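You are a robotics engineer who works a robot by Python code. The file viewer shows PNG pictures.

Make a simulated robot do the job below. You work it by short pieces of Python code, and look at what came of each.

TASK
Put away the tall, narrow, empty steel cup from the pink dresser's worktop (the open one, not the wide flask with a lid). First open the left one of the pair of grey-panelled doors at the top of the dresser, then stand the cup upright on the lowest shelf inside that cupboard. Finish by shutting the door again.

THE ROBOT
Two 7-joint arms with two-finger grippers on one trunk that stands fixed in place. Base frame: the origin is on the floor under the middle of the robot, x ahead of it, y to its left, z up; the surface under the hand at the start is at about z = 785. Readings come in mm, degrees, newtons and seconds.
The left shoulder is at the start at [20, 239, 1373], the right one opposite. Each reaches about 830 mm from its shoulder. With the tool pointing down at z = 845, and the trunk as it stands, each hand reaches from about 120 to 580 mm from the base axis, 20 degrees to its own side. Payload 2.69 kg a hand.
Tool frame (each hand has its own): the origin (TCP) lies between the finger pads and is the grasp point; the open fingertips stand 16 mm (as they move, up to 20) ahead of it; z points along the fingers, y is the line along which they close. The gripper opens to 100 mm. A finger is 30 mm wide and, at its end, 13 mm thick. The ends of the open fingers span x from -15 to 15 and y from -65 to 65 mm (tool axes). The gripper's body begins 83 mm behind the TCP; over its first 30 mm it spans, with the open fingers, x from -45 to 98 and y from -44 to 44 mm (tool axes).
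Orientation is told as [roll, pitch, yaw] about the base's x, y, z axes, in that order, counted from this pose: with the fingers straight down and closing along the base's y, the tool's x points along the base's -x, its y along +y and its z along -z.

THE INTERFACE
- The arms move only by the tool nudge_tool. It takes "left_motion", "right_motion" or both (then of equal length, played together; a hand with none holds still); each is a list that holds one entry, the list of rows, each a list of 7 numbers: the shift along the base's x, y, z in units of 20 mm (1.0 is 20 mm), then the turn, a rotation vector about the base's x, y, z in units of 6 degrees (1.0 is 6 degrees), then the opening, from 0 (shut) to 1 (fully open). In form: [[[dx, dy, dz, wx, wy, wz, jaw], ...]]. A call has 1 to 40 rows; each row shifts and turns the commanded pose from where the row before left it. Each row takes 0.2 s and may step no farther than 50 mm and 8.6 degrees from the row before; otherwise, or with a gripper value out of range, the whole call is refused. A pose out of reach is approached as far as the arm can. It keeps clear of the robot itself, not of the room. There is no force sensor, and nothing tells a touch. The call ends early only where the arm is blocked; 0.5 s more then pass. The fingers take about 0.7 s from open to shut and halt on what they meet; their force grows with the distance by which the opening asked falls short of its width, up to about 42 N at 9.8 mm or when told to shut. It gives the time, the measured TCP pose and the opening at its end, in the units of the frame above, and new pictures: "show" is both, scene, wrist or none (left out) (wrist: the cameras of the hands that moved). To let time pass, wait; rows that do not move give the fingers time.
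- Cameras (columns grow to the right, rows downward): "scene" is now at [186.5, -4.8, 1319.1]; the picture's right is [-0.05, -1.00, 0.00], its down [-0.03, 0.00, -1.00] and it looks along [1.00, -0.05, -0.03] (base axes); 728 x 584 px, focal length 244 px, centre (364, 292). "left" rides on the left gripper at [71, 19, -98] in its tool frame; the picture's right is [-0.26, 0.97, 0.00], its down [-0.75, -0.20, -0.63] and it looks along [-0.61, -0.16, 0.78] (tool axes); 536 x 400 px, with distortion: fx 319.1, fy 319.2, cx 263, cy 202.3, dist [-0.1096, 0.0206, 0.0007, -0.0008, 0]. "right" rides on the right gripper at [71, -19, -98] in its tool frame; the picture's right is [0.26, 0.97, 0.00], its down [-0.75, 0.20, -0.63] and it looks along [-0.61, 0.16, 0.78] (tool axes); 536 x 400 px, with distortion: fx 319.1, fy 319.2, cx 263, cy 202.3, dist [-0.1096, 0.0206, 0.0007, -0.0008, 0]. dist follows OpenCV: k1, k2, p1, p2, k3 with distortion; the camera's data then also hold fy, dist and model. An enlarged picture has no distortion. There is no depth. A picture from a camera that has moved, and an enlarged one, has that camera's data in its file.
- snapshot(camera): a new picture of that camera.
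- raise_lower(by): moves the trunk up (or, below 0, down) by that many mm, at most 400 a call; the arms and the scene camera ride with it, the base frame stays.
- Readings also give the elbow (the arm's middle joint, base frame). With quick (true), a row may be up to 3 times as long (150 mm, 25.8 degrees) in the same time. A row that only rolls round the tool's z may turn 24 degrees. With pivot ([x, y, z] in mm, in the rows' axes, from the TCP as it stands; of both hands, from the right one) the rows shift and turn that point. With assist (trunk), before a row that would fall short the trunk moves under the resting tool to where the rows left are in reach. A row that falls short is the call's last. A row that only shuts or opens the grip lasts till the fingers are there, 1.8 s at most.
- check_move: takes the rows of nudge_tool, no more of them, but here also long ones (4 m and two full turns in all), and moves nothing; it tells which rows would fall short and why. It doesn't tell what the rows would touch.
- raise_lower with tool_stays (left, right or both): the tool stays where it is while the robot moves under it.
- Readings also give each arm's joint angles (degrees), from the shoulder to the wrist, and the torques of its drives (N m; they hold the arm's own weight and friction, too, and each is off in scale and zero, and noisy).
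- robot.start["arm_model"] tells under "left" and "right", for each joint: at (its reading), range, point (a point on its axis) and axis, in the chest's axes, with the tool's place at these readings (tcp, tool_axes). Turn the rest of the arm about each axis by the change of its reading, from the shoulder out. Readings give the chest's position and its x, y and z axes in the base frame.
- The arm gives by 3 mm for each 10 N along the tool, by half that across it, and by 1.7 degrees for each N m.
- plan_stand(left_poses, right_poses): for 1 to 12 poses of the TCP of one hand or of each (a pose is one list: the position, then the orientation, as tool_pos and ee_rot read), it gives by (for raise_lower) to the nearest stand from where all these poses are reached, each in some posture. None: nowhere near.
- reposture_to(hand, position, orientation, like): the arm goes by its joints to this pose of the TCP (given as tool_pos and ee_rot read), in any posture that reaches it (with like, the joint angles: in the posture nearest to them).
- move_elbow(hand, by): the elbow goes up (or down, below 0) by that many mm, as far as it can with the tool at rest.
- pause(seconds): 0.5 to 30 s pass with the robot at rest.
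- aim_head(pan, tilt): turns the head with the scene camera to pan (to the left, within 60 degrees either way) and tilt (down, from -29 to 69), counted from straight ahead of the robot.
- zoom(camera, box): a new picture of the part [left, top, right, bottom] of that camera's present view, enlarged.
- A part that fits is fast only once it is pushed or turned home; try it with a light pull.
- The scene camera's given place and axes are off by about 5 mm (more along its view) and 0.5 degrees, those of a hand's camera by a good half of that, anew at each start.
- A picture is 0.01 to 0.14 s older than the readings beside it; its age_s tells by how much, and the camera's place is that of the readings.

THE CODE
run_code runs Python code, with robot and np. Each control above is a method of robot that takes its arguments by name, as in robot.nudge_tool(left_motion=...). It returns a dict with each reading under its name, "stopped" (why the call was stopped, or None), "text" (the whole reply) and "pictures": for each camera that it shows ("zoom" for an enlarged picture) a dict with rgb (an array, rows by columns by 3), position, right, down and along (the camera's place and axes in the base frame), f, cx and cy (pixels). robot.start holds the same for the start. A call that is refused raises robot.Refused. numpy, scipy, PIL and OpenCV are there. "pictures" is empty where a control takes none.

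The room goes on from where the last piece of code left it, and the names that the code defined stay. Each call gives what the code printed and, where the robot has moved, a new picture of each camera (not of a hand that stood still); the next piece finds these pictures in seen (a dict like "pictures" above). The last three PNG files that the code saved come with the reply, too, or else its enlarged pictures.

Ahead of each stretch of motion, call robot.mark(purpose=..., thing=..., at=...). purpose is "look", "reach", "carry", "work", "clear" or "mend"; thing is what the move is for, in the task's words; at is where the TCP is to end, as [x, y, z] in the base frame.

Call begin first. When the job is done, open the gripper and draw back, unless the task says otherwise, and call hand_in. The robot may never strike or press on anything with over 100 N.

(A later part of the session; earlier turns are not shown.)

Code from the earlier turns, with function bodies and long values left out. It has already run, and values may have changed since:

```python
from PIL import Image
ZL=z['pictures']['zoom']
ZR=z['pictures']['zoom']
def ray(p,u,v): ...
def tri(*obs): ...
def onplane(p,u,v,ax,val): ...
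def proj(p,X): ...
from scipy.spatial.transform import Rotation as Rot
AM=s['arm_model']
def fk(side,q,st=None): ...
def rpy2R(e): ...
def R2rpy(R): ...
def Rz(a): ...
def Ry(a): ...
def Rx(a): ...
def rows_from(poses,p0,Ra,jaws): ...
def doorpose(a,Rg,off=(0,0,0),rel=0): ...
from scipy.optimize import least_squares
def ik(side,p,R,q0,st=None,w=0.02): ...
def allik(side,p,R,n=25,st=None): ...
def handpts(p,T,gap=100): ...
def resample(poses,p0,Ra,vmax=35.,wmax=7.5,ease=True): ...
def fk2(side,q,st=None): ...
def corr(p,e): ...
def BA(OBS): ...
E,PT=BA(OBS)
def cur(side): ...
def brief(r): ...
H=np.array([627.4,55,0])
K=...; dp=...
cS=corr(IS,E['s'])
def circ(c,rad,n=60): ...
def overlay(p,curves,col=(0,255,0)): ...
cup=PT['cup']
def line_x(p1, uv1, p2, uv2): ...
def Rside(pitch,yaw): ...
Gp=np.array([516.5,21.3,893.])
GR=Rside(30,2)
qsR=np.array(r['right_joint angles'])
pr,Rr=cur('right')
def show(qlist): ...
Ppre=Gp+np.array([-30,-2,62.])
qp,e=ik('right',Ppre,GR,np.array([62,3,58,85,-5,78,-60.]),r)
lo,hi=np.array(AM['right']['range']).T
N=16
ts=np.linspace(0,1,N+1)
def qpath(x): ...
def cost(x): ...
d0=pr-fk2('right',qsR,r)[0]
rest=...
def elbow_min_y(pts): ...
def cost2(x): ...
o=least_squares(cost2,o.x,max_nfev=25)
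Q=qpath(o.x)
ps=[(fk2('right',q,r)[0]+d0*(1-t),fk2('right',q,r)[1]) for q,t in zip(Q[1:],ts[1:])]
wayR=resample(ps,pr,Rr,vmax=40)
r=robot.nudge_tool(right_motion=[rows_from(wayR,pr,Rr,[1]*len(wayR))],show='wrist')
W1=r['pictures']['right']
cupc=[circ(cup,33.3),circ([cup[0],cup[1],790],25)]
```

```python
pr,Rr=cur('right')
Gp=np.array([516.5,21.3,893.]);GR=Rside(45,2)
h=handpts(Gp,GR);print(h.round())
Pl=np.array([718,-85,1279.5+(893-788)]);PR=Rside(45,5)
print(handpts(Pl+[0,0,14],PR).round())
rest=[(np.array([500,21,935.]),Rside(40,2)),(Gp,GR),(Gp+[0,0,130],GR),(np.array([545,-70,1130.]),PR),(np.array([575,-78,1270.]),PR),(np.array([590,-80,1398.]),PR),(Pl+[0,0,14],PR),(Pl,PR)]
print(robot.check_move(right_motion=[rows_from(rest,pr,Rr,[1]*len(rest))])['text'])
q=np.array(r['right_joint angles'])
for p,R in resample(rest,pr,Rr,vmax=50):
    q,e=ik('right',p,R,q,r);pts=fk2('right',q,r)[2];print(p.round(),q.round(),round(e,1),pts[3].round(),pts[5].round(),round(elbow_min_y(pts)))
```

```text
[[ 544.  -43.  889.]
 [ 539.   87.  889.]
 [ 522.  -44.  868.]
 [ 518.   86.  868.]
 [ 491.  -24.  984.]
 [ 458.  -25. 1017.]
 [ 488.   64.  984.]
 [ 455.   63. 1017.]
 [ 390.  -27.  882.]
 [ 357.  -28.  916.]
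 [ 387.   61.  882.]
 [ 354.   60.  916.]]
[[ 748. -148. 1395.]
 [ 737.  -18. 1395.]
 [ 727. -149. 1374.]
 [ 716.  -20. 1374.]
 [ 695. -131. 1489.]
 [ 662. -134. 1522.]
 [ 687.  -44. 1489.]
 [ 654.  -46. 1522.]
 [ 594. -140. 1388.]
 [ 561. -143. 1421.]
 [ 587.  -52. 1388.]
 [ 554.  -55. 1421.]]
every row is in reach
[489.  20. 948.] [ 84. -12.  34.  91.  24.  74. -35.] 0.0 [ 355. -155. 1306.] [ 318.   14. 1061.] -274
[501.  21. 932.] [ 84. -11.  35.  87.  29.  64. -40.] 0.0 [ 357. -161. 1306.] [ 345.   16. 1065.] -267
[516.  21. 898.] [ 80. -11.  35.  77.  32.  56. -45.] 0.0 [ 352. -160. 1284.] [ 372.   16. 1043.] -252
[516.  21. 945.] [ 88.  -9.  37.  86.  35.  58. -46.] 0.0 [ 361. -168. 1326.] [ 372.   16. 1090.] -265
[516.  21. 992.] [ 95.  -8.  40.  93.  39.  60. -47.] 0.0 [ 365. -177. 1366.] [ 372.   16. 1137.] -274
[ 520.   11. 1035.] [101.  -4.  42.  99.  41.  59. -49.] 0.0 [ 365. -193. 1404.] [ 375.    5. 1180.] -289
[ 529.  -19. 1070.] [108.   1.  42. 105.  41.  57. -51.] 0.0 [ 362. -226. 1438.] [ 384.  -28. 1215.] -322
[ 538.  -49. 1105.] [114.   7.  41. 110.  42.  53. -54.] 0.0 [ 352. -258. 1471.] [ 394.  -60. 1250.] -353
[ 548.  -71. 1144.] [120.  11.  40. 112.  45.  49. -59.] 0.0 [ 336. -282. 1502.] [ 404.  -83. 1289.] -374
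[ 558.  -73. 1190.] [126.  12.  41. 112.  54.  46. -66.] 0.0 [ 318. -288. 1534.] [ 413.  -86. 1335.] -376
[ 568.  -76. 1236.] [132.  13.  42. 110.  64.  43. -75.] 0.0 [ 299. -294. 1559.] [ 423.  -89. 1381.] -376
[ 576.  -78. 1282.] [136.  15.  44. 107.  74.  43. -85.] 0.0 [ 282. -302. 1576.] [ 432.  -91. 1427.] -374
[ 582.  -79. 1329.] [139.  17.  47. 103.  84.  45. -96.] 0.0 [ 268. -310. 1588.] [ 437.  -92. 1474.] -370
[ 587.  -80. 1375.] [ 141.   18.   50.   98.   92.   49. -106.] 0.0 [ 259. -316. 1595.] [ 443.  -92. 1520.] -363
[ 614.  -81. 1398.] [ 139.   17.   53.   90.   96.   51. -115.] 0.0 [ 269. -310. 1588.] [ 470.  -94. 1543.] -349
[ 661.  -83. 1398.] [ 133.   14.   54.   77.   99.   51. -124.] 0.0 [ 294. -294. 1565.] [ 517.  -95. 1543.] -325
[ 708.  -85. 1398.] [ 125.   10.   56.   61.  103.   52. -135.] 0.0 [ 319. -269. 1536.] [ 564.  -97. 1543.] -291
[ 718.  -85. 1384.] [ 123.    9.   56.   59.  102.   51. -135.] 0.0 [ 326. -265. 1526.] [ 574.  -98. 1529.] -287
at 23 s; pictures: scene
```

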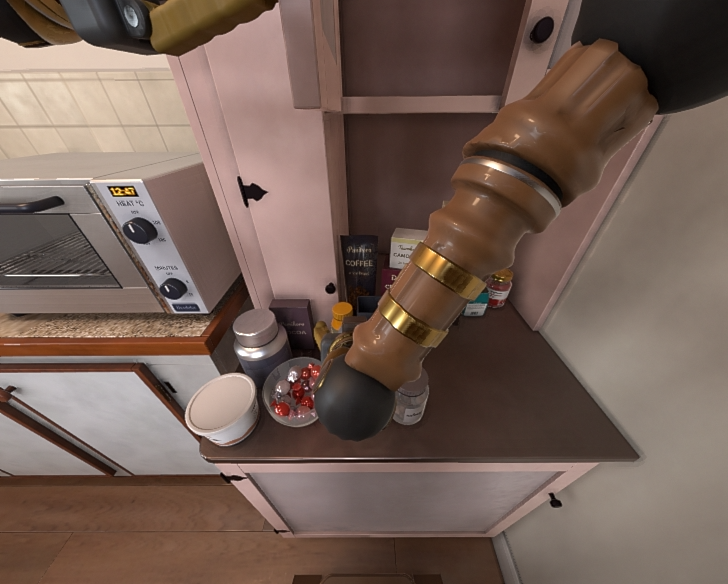

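```python
ps=[(np.array([489,20,951.]),Rside(34,2)),(np.array([500,21,938.]),Rside(41,2)),(np.array([510,21.3,917.]),GR),(np.array([515,21.3,900.]),GR),(Gp+[0,0,1],GR)]
r=robot.nudge_tool(right_motion=[rows_from(ps,pr,Rr,[1,1,.97,.93,.9])],show='both')
brief(r)
W2=r['pictures']['right']
Image.fromarray(overlay(corr(W2,E['r']),cupc)).resize((1072,800)).save('o.png')
a=robot.zoom(camera='scene',box=[270,290,440,430])['pictures']['zoom'];Image.fromarray(a['rgb']).save('a.png')
```

```text
time 24.3
stopped None
left_tool_pos [390.3, 68.6, 1339.5]
left_ee_rot [-89.9, -0.1, -17.9]
left_finger_gap 17.6
left_joint angles [61.8, 50.6, 122.6, 108.8, -23.8, -57.8, 16.7]
left_joint torques [15.16, 1.67, 8.49, 4.09, 2.01, -0.6, 0.16]
left_elbow [224.5, 474.0, 1281.4]
right_tool_pos [515.0, 22.4, 895.5]
right_ee_rot [-0.1, -45.2, 1.9]
right_finger_gap 89.8
right_joint angles [79.3, -12.1, 33.4, 74.5, 31.7, 54.7, -44.9]
right_joint torques [15.72, -1.6, 2.32, -3.43, -0.51, 0.4, -0.04]
right_elbow [320.1, -155.1, 1288.3]
chest position [25.1, 0.6, 1370.0]
at 24 s; pictures: scene, right, o.png, a.png
```

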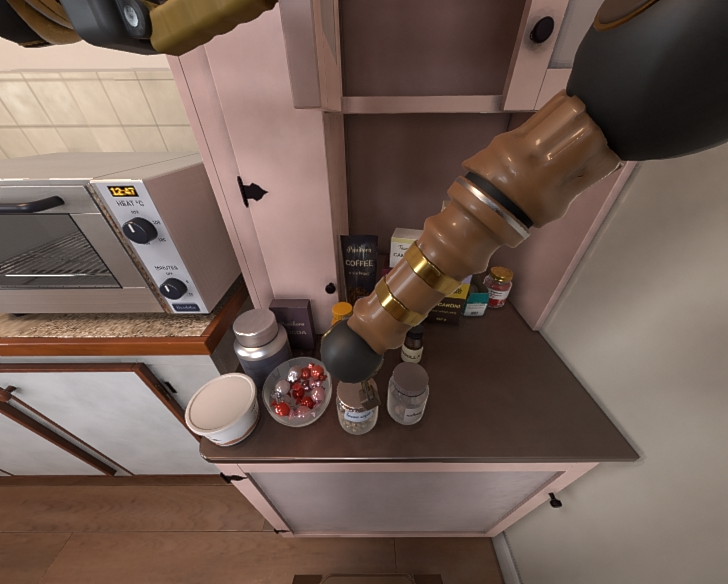

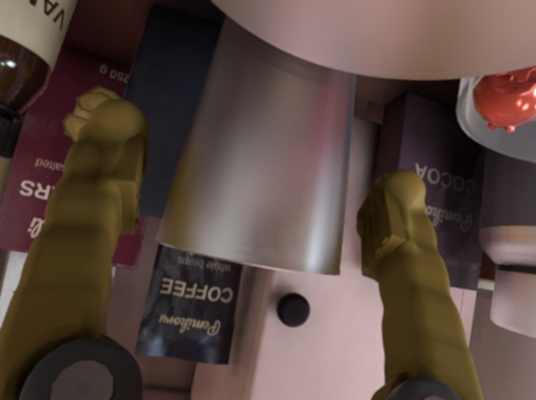

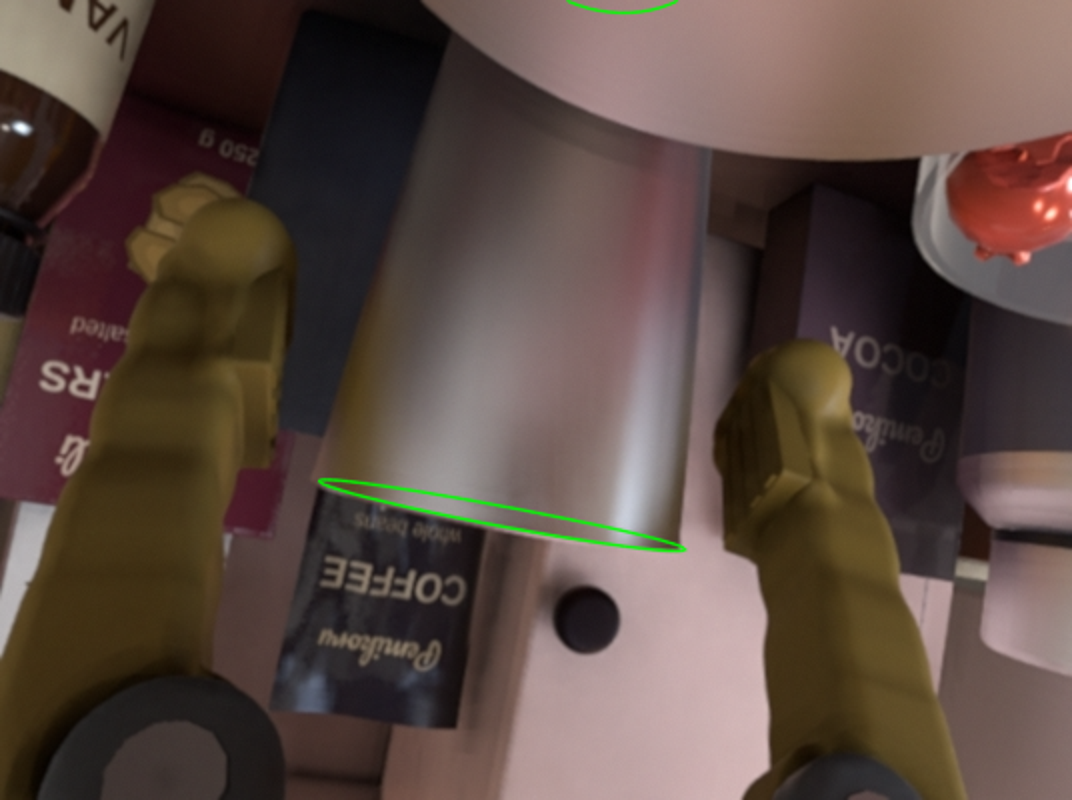

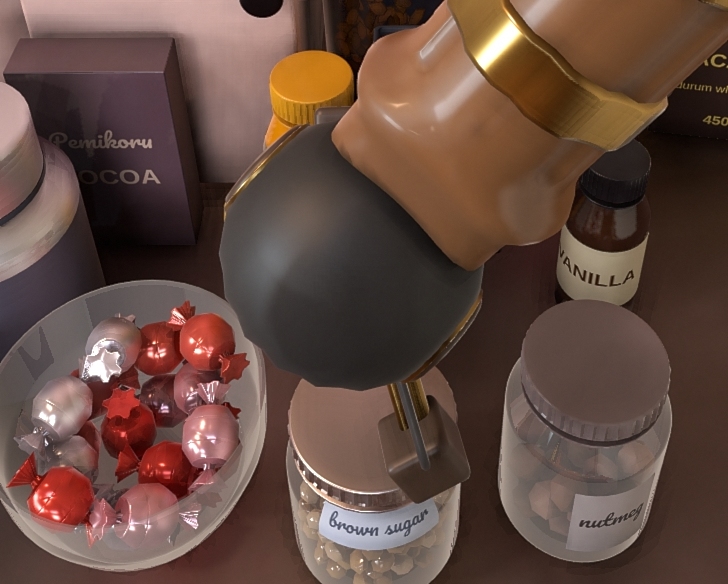

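```python
r=robot.nudge_tool(right_motion=[[[1/20,-1/20,-.5/20,0,0,0,.72],[0,0,0,0,0,0,.45]]],show='wrist')
print(r['right_finger_gap'],r['right_tool_pos'],r['right_ee_rot'])
W3=r['pictures']['right'];gp,gR=cur('right')
Image.fromarray(overlay(corr(W3,E['r']),cupc)).resize((1072,800)).save('o.png')
if 58<r['right_finger_gap']<67:
    robot.mark(purpose='carry',thing='steel cup',at=[710,-85,1385])
    PR=Rz(3)@gR
    pts_=[(gp+[0,0,50],gR),(np.array([515,8,1000.]),gR),(np.array([520,-38,1060.]),Rz(1)@gR),(np.array([533,-70,1130.]),Rz(2)@gR),(np.array([562,-80,1270.]),PR),(np.array([575,-83,1360.]),PR),(np.array([590,-84,1400.]),PR)]
    way=resample(pts_,gp,gR,vmax=36)
    rows=rows_from(way,gp,gR,[.45]*len(way))
    c=robot.check_move(right_motion=[rows])['text'];print(c)
    if c.startswith('every'):
        r=robot.nudge_tool(right_motion=[rows],show='wrist');brief(r)
        W4=r['pictures']['right']
        r2=robot.aim_head(pan=-10,tilt=0)
```

```text
65.6 [516.6, 21.9, 894.3] [0.2, -45.1, 1.8]
every row is in reach
time 29.4
stopped None
left_tool_pos [390.3, 68.5, 1339.5]
left_ee_rot [-90.0, -0.1, -17.9]
left_finger_gap 17.6
left_joint angles [61.2, 50.4, 123.1, 108.7, -24.2, -58.0, 16.8]
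left_joint torques [15.38, 0.93, 8.11, 3.52, 1.86, -0.72, 0.21]
left_elbow [224.7, 469.7, 1278.6]
right_tool_pos [589.1, -85.4, 1401.4]
right_ee_rot [0.1, -45.0, 5.1]
right_finger_gap 65.6
right_joint angles [146.1, 15.9, 46.0, 96.3, 98.9, 44.9, -111.0]
right_joint torques [16.06, 0.68, 3.07, -8.8, -0.67, -0.39, -0.04]
right_elbow [212.4, -307.8, 1623.1]
chest position [25.1, 0.3, 1373.0]
at 31 s; pictures: scene, right, o.png
```

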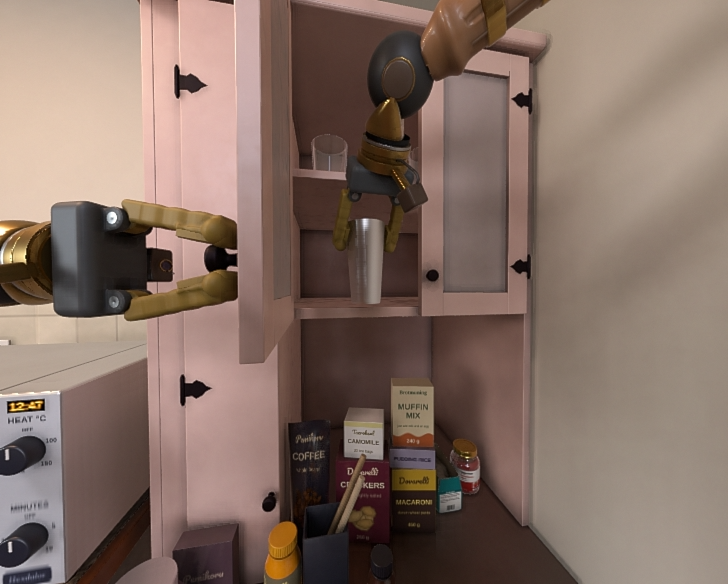

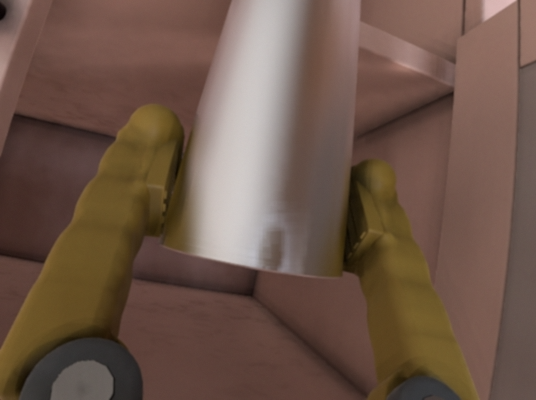

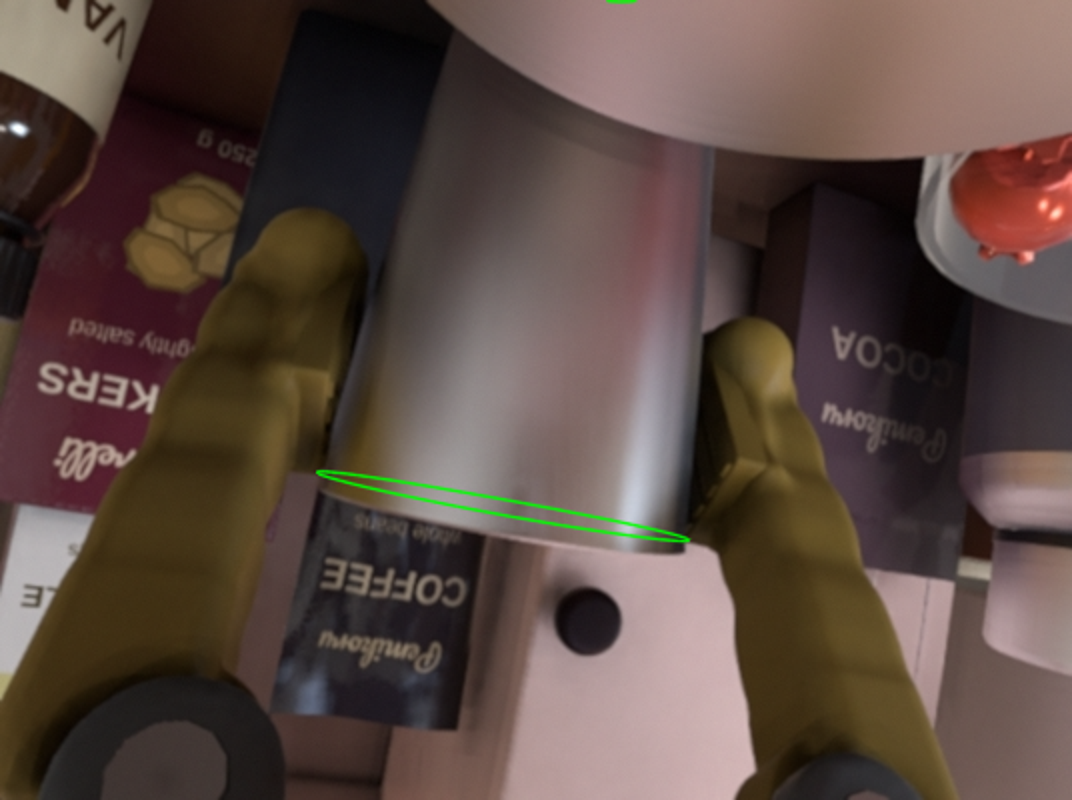

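```python
A1=robot.zoom(camera='scene',box=[290,195,440,325])['pictures']['zoom']
cA=corr(A1,E['s'])
pr,Rr=cur('right')
cv=[circ(pr+[-0.5,0,25],33.3),circ(pr+[-0.5,0,-108],25),np.array([[649,36,1279.3],[649,-203,1279.3]]),np.array([[672,36,1531.4],[672,-203,1531.4]])]
Image.fromarray(overlay(cA,cv)).save('o.png')
cW=corr(W4,E['r'])
print('shelf front edge',line_x(cS,(300,511),cW,(420,66)),line_x(cS,(300,511),cW,(400,57)))
Image.fromarray(overlay(cW,[np.array([[649,36,1279.3],[649,-60,1279.3]]),np.array([[649,36,1259.3],[649,-60,1259.3]]),circ(pr+[-0.5,0,25],33.3)])).resize((1072,800)).save('o2.png')
Image.fromarray(A1['rgb']).save('a.png')
```

```text
shelf front edge [ 645.1  -30.6 1279.4] [ 644.7  -30.6 1279.4]
at 31 s; pictures: o.png, o2.png, a.png
```

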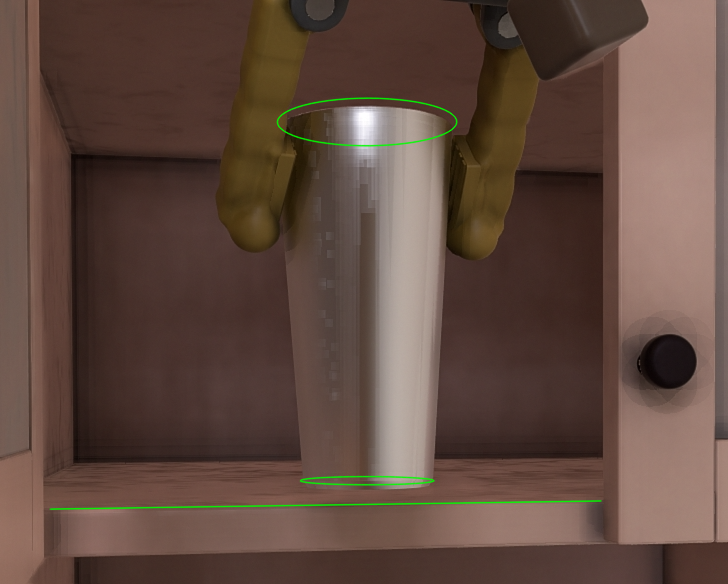

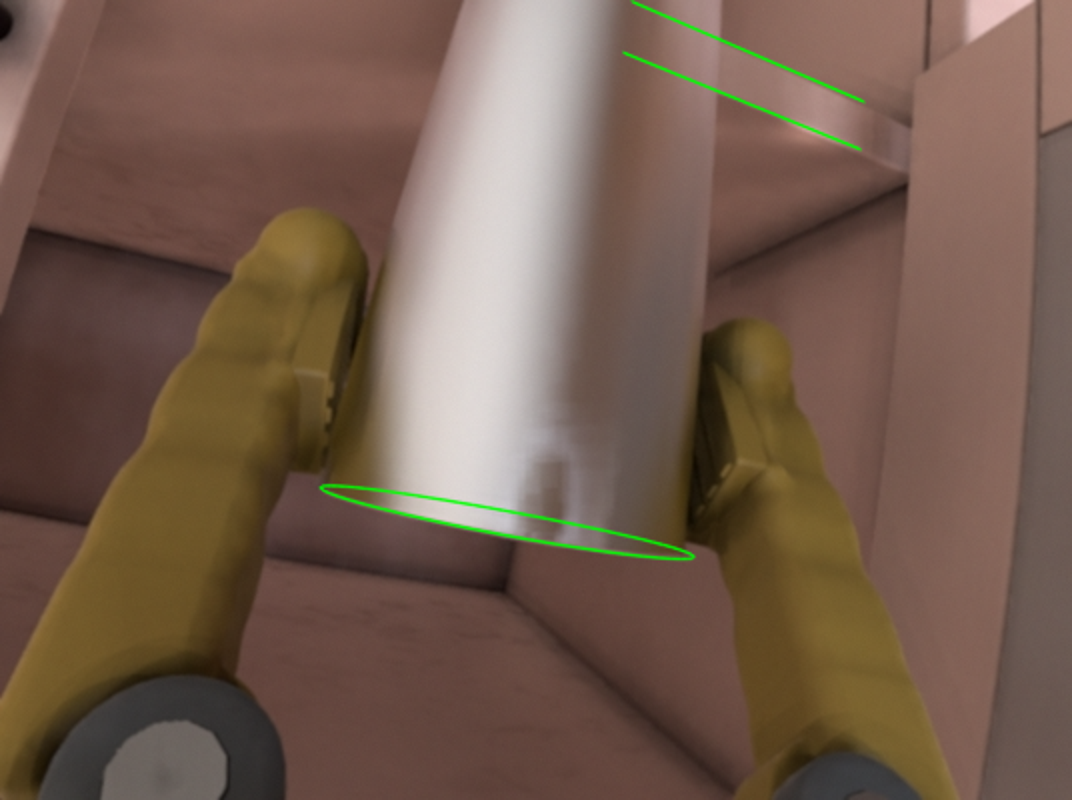

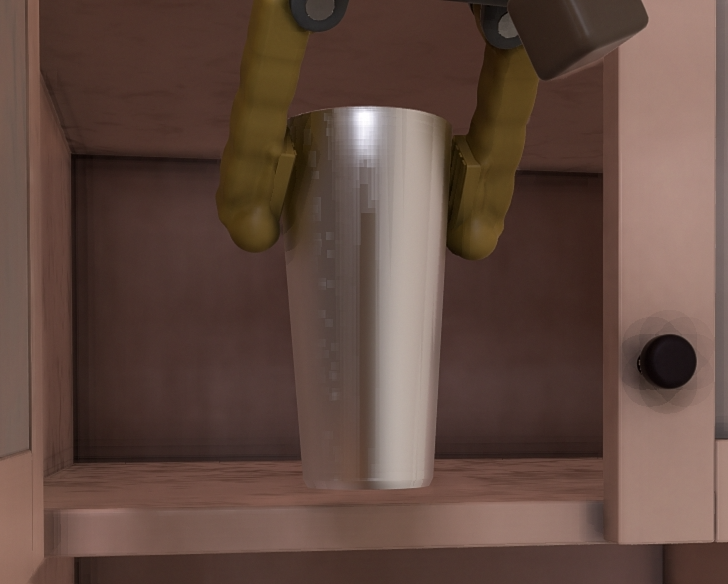

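```python
ps=[(np.array([604,-85,1402.]),Rr),(np.array([634,-85,1402.]),Rr),(np.array([665,-85,1401.5]),Rr),(np.array([693,-85,1400.5]),Rr),(np.array([709,-85,1398.]),Rr),(np.array([713,-85,1393.5]),Rr),(np.array([713,-85,1390.]),Rr),(np.array([713,-85,1388.]),Rr)]
r=robot.nudge_tool(right_motion=[rows_from(ps,pr,Rr,[.45]*len(ps))],show='both');brief(r)
W5=r['pictures']['right']
A2=robot.zoom(camera='scene',box=[290,195,440,325])['pictures']['zoom']
A3=robot.zoom(camera='scene',box=[325,275,395,325])['pictures']['zoom']
p_,_=cur('right')
Image.fromarray(overlay(corr(A3,E['s']),[circ([p_[0],p_[1],1279.4],25)])).save('o.png')
Image.fromarray(A3['rgb']).save('a3.png')
Image.fromarray(A2['rgb']).save('a.png')
```

```text
time 32.5
stopped None
left_tool_pos [390.3, 68.6, 1339.5]
left_ee_rot [-90.0, -0.1, -17.9]
left_finger_gap 17.6
left_joint angles [61.2, 50.4, 123.1, 108.6, -24.2, -58.0, 16.8]
left_joint torques [15.39, 0.86, 7.86, 3.9, 2.06, -0.93, 0.13]
left_elbow [224.7, 469.7, 1278.6]
right_tool_pos [713.7, -84.2, 1390.1]
right_ee_rot [0.3, -45.2, 4.8]
right_finger_gap 65.6
right_joint angles [126.3, 8.2, 51.5, 60.3, 105.6, 47.8, -134.6]
right_joint torques [17.64, 1.31, 2.25, -6.17, -0.17, -0.29, -0.06]
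right_elbow [290.1, -261.8, 1546.7]
chest position [24.7, 0.3, 1373.1]
at 33 s; pictures: scene, right, o.png, a3.png, a.png
```

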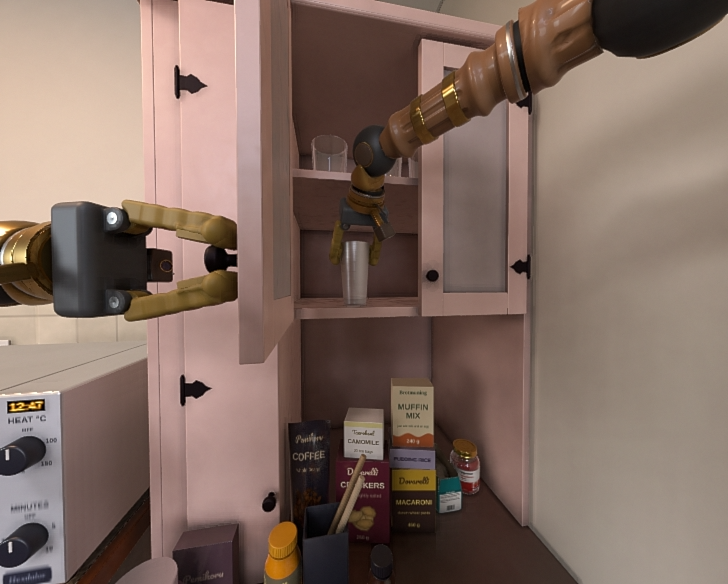

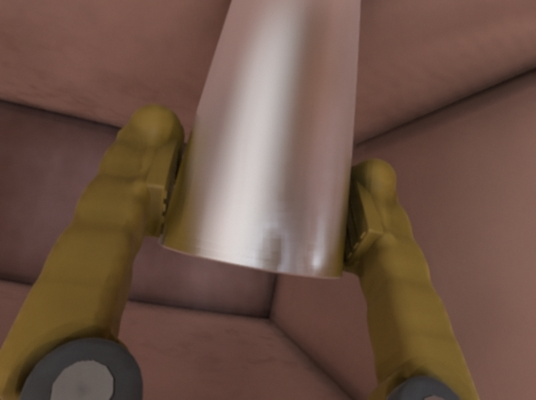

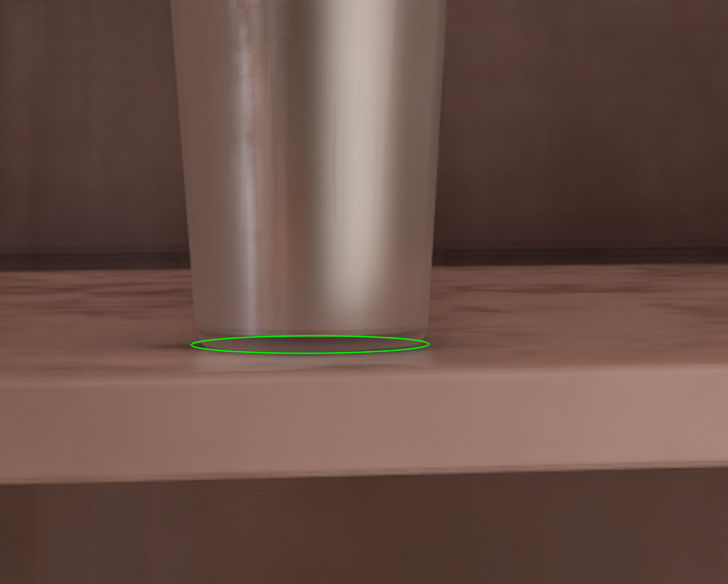

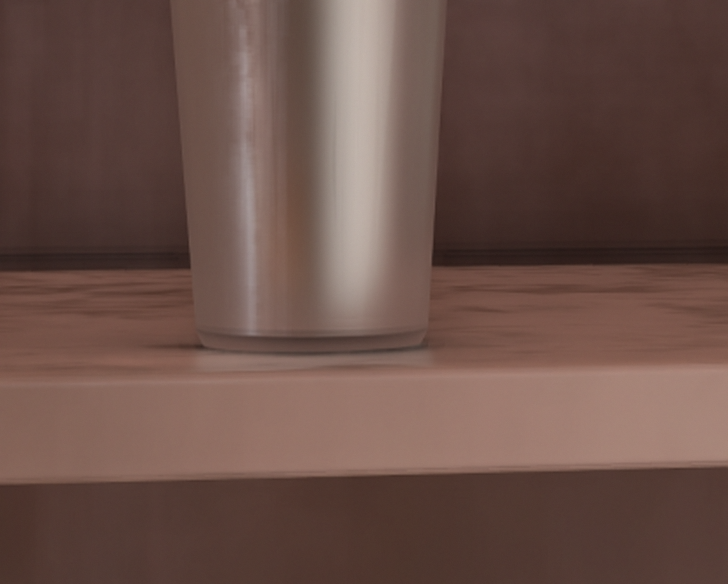

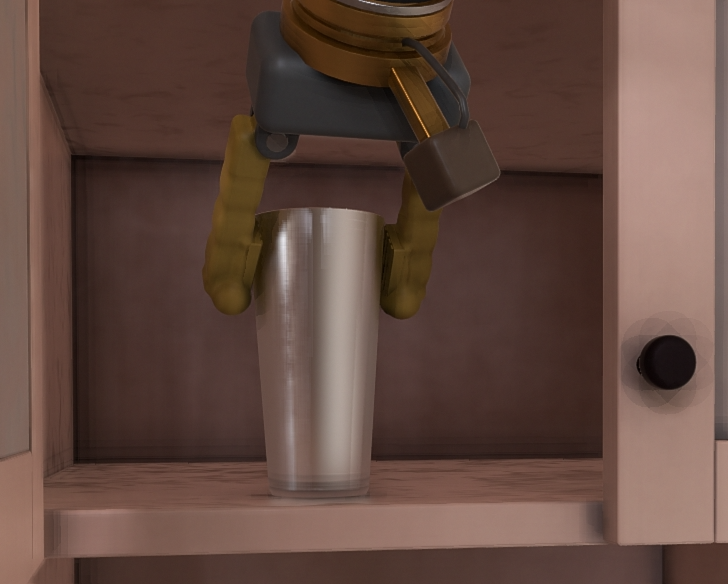

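```python
pr,Rr=cur('right')
def Y(a): return Rz(a)@Rr
pts_=[(pr+[-30,-2,6],Rr),(np.array([620,-88,1403.]),Rr),(np.array([578,-105,1425.]),Y(-4)),(np.array([553,-185,1495.]),Y(-18)),(np.array([530,-295,1590.]),Y(-35))]
way=resample(pts_,pr,Rr,vmax=38)
q=np.array(r['right_joint angles'])
for p,R in way:
    q,e=ik('right',p,R,q,r);pts=fk2('right',q,r)[2];h=np.vstack([handpts(p,R),pts[5]+[20,30,0]])
    print(p.round(),q.round(),round(e,1),pts[3].round(),pts[5].round(),round(elbow_min_y(pts)),'maxx',h[:,0].max().round(),'hinge dist',np.linalg.norm(h[:,:2]-H[:2],axis=1).min().round())
rowsOut=[[0,0,-1/20,0,0,0,.72],[0,0,0,0,0,0,1.]]+rows_from(way,pr,Rr,[1]*len(way))
print(robot.check_move(right_motion=[rowsOut])['text'])
```

```text
[ 696.  -85. 1394.] [ 129.   10.   51.   67.  105.   48. -131.] 0.0 [ 308. -273. 1554.] [ 551.  -99. 1538.] -306 maxx 726.0 hinge dist 100.0
[ 660.  -87. 1399.] [ 135.   13.   49.   78.  103.   47. -124.] 0.0 [ 286. -290. 1578.] [ 515. -100. 1543.] -331 maxx 690.0 hinge dist 82.0
[ 623.  -88. 1403.] [ 141.   15.   48.   88.  101.   47. -117.] 0.0 [ 264. -303. 1597.] [ 479. -101. 1547.] -351 maxx 654.0 hinge dist 77.0
[ 592.  -99. 1417.] [ 146.   17.   48.   94.  101.   49. -113.] 0.0 [ 239. -314. 1615.] [ 447. -106. 1562.] -366 maxx 620.0 hinge dist 89.0
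[ 574. -119. 1437.] [ 150.   19.   47.   97.  102.   52. -111.] 0.0 [ 219. -325. 1626.] [ 428. -116. 1582.] -377 maxx 600.0 hinge dist 113.0
[ 565. -146. 1461.] [ 153.   21.   46.   97.  104.   57. -111.] 0.0 [ 203. -335. 1632.] [ 420. -131. 1605.] -386 maxx 597.0 hinge dist 142.0
[ 557. -172. 1484.] [ 156.   23.   46.   96.  106.   61. -111.] 0.0 [ 189. -343. 1637.] [ 414. -146. 1628.] -394 maxx 593.0 hinge dist 172.0
[ 550. -200. 1508.] [ 159.   24.   45.   94.  108.   65. -112.] 0.0 [ 177. -349. 1641.] [ 409. -162. 1652.] -400 maxx 591.0 hinge dist 201.0
[ 544. -227. 1531.] [ 161.   25.   44.   91.  109.   69. -114.] 0.0 [ 167. -355. 1643.] [ 407. -179. 1675.] -404 maxx 589.0 hinge dist 229.0
[ 539. -254. 1555.] [ 162.   25.   43.   87.  110.   73. -116.] 0.0 [ 159. -358. 1645.] [ 405. -196. 1699.] -407 maxx 587.0 hinge dist 258.0
[ 533. -281. 1578.] [ 164.   25.   41.   83.  110.   77. -118.] 0.0 [ 154. -359. 1647.] [ 404. -214. 1723.] -407 maxx 585.0 hinge dist 287.0
[ 530. -295. 1590.] [ 164.   25.   41.   80.  111.   79. -119.] 0.0 [ 152. -359. 1647.] [ 404. -223. 1734.] -406 maxx 584.0 hinge dist 302.0
every row is in reach
at 33 s; pictures: scene
```

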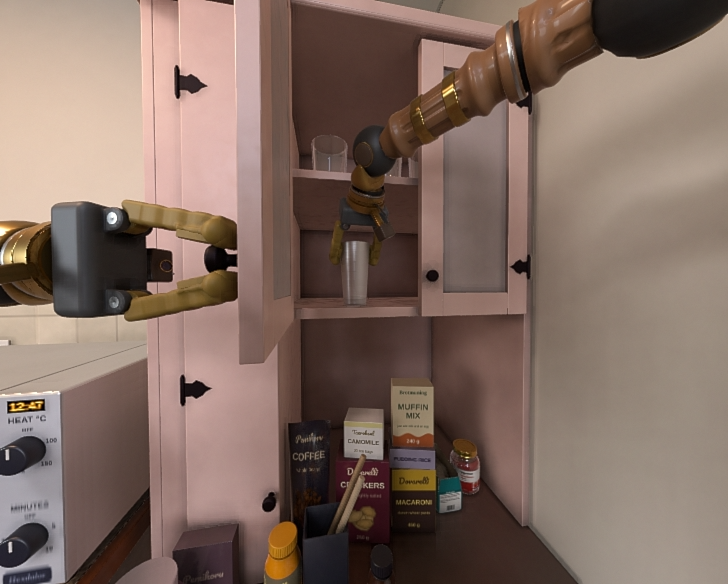

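```python
robot.mark(purpose='clear',thing='steel cup',at=[530,-295,1590])
r=robot.nudge_tool(right_motion=[rowsOut],show='both');brief(r)
A4=robot.zoom(camera='scene',box=[270,110,460,330])['pictures']['zoom']
Image.fromarray(overlay(corr(A4,E['s']),[circ([713,-84.5,1279.4],25),circ([713,-84.5,1412],33)])).save('o.png')
```

```text
time 36.4
stopped None
left_tool_pos [390.3, 68.5, 1339.5]
left_ee_rot [-90.0, -0.1, -17.9]
left_finger_gap 17.6
left_joint angles [61.1, 50.4, 123.1, 108.7, -24.2, -58.0, 16.7]
left_joint torques [15.82, 1.19, 7.95, 3.43, 1.71, -0.83, 0.27]
left_elbow [225.9, 469.7, 1280.9]
right_tool_pos [530.9, -294.0, 1584.7]
right_ee_rot [0.0, -45.0, -29.6]
right_finger_gap 99.4
right_joint angles [164.7, 25.7, 40.4, 82.0, 110.1, 77.9, -117.8]
right_joint torques [12.09, -4.96, 2.26, -8.64, -0.74, -0.34, -0.05]
right_elbow [120.8, -362.9, 1655.1]
chest position [25.2, -0.6, 1373.9]
at 36 s; pictures: scene, right, o.png
```

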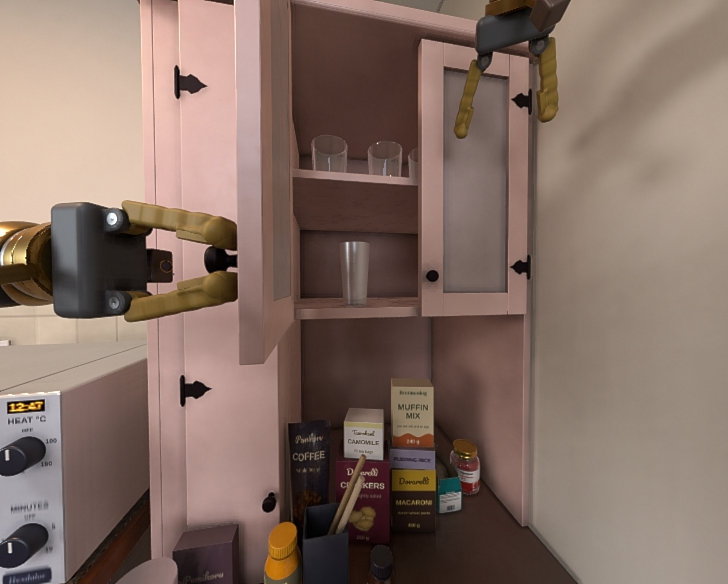

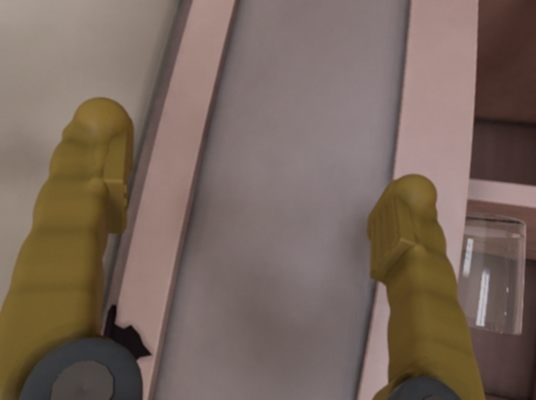

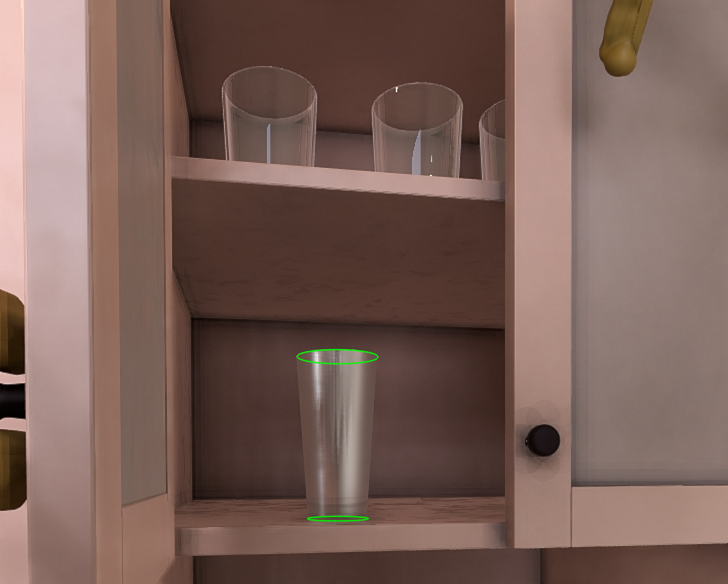

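```python
an=[85,79,72,65,58,51,44,37,30,23,16,10,5.5,2.5,0.8,-0.3]
rows=rows_from([dp(a) for a in an],*dp(88),[0]*len(an))
c=robot.check_move(left_motion=[rows])['text'];print(c)
if c.startswith('every'):
    robot.mark(purpose='work',thing='left grey-panelled door',at=K.round().tolist())
    r=robot.nudge_tool(left_motion=[rows],show='both');brief(r);print(K)
    a=robot.zoom(camera='left',box=[160,20,470,250])['pictures']['zoom']
    b=robot.zoom(camera='scene',box=[260,0,560,340])['pictures']['zoom']
    c_=robot.zoom(camera='right',box=[330,0,536,170])['pictures']['zoom']
```

```text
every row is in reach
time 40.1
stopped None
left_tool_pos [608.3, -183.3, 1339.5]
left_ee_rot [-89.8, 0.1, 70.0]
left_finger_gap 17.6
left_joint angles [105.2, -9.0, 66.8, 80.0, 8.7, 64.4, 24.2]
left_joint torques [18.3, 2.87, 7.0, -4.58, -0.96, 0.86, 0.21]
left_elbow [326.3, 159.9, 1447.8]
right_tool_pos [528.5, -294.6, 1585.2]
right_ee_rot [-0.1, -45.1, -29.7]
right_finger_gap 99.4
right_joint angles [164.7, 25.7, 40.3, 82.4, 109.9, 77.7, -117.5]
right_joint torques [11.71, -3.77, 2.41, -8.32, -0.64, -0.36, -0.07]
right_elbow [119.7, -359.8, 1661.5]
chest position [23.9, -0.7, 1374.3]
[ 607.4 -183.5 1340.5]
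at 40 s; pictures: scene, left, 074_zoom.png, 075_zoom.png, 076_zoom.png
```

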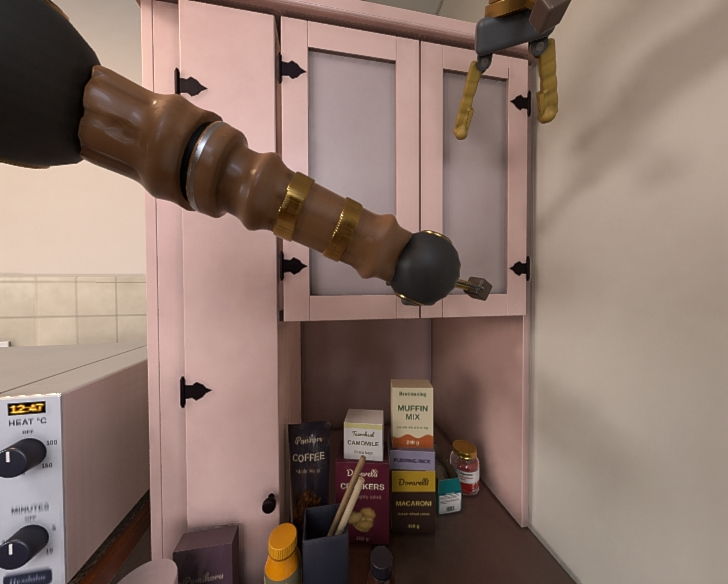

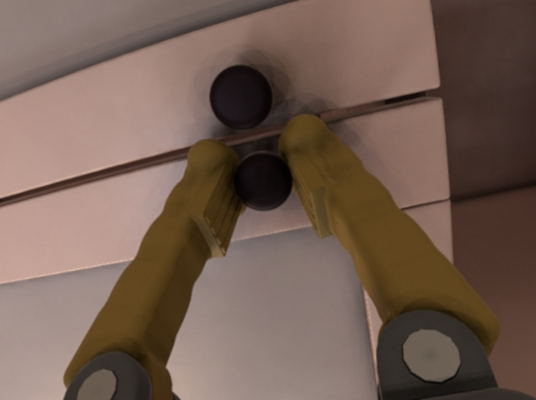

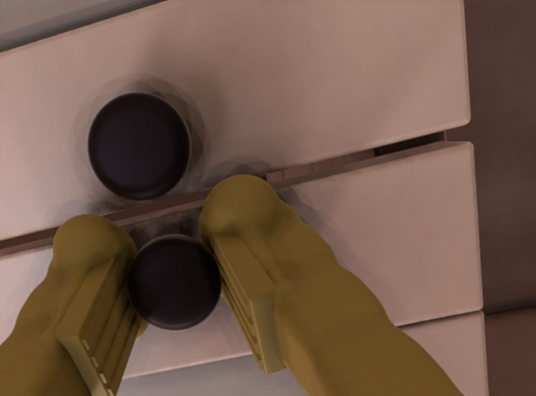

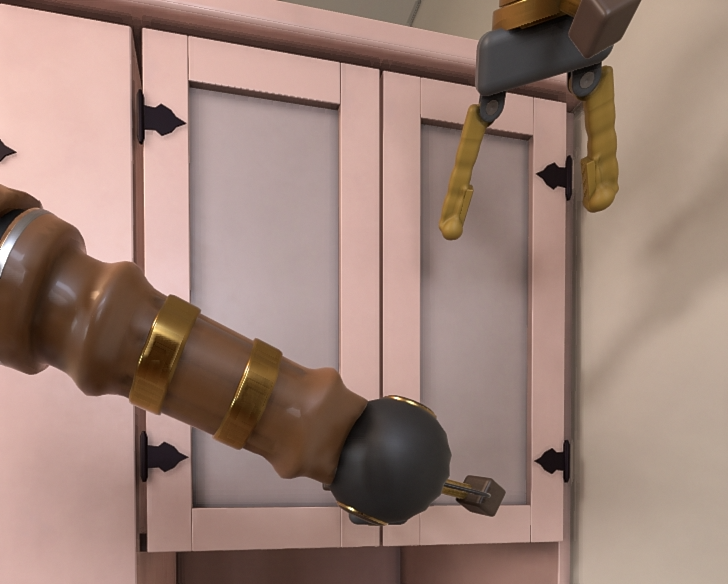

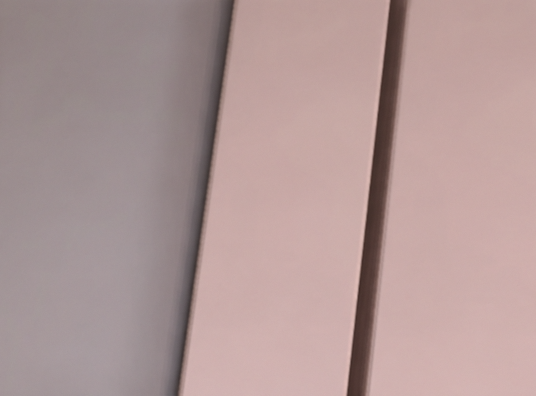

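```python
p0,Ra=cur('left');zt=Ra[:,2]
end=p0-100*zt+[0,45,0]
robot.mark(purpose='clear',thing='left grey-panelled door',at=end.round().tolist())
ps=[(p0-14*zt,Ra),(p0-40*zt+[0,2,0],Ra),(p0-68*zt+[0,15,0],Ra),(p0-90*zt+[0,34,0],Ra),(end,Ra)]
rows=[[0,0,0,0,0,0,.45]]+rows_from(ps,p0,Ra,[.5,.62,.8,.95,1])
c=robot.check_move(left_motion=[rows])['text'];print(c)
if c.startswith('every'):
    r=robot.nudge_tool(left_motion=[rows],show='both');brief(r)
    a=robot.zoom(camera='left',box=[170,0,400,170])['pictures']['zoom']
    b=robot.zoom(camera='scene',box=[150,370,540,584])['pictures']['zoom']
    ca=corr(a,E['l'])
    Image.fromarray(overlay(ca,[PT[k]+11.3*np.stack([0*np.linspace(0,6.3,40),np.cos(np.linspace(0,6.3,40)),np.sin(np.linspace(0,6.3,40))],1) for k in('knobL','knobR')])).save('o.png')
    r2=robot.aim_head(pan=-3,tilt=45)
```

```text
every row is in reach
time 42.1
stopped None
left_tool_pos [514.2, -103.5, 1342.3]
left_ee_rot [-90.0, 0.0, 70.3]
left_finger_gap 100.1
left_joint angles [110.8, 3.4, 66.3, 113.3, 7.8, 84.1, 27.8]
left_joint torques [15.1, 1.4, 7.09, -2.72, -0.8, 0.63, 0.14]
left_elbow [327.3, 231.6, 1481.9]
right_tool_pos [528.6, -294.8, 1585.1]
right_ee_rot [-0.1, -45.1, -29.8]
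right_finger_gap 99.4
right_joint angles [164.6, 25.7, 40.3, 82.4, 109.9, 77.7, -117.5]
right_joint torques [11.86, -4.48, 2.54, -8.26, -0.66, -0.37, -0.06]
right_elbow [119.7, -359.8, 1661.5]
chest position [23.9, -0.7, 1374.3]
at 44 s; pictures: scene, left, o.png
```

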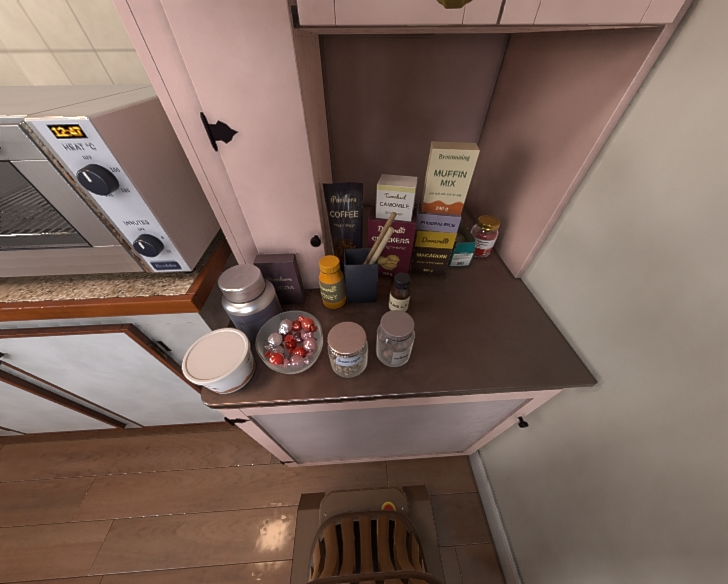

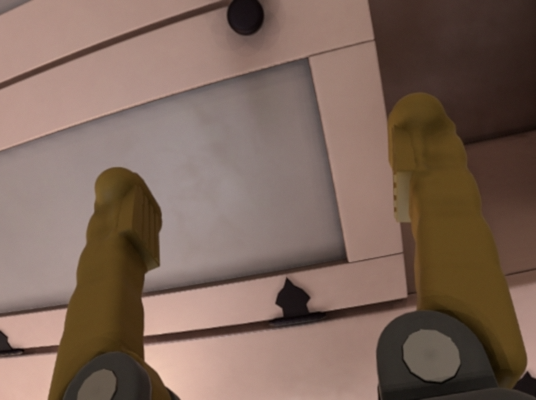

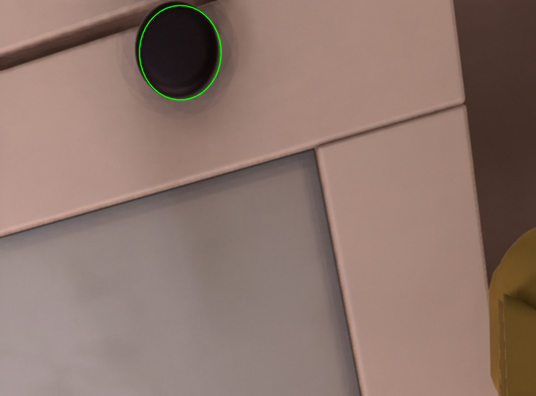

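```python
a=robot.zoom(camera='scene',box=[440,0,560,60])['pictures']['zoom']
b=robot.zoom(camera='scene',box=[280,235,440,385])['pictures']['zoom']
```

```text
at 44 s; pictures: 084_zoom.png, 085_zoom.png
```

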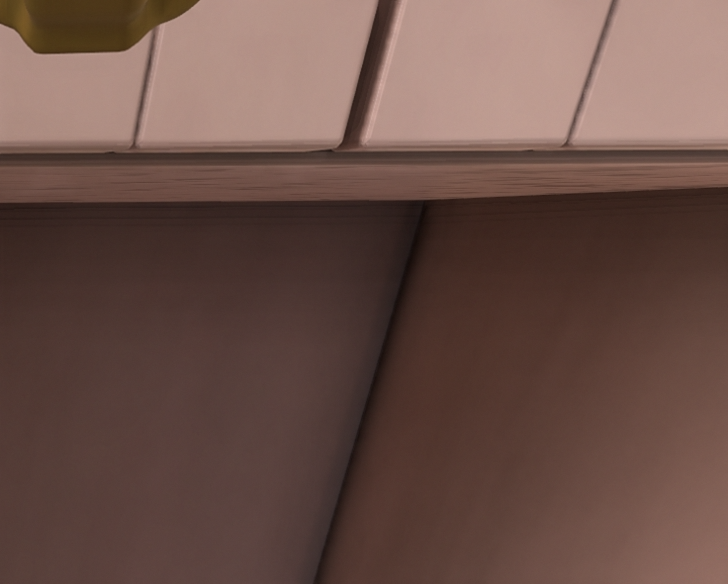

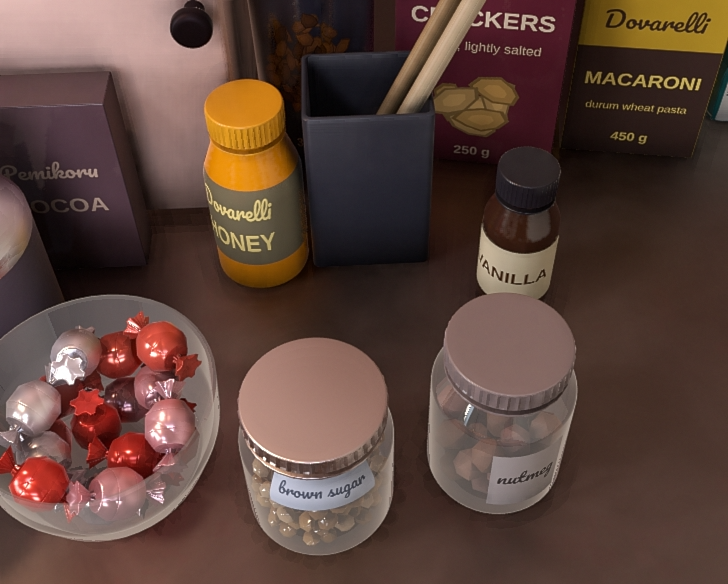

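Request:
hand_in()

```text
Handed in.
```

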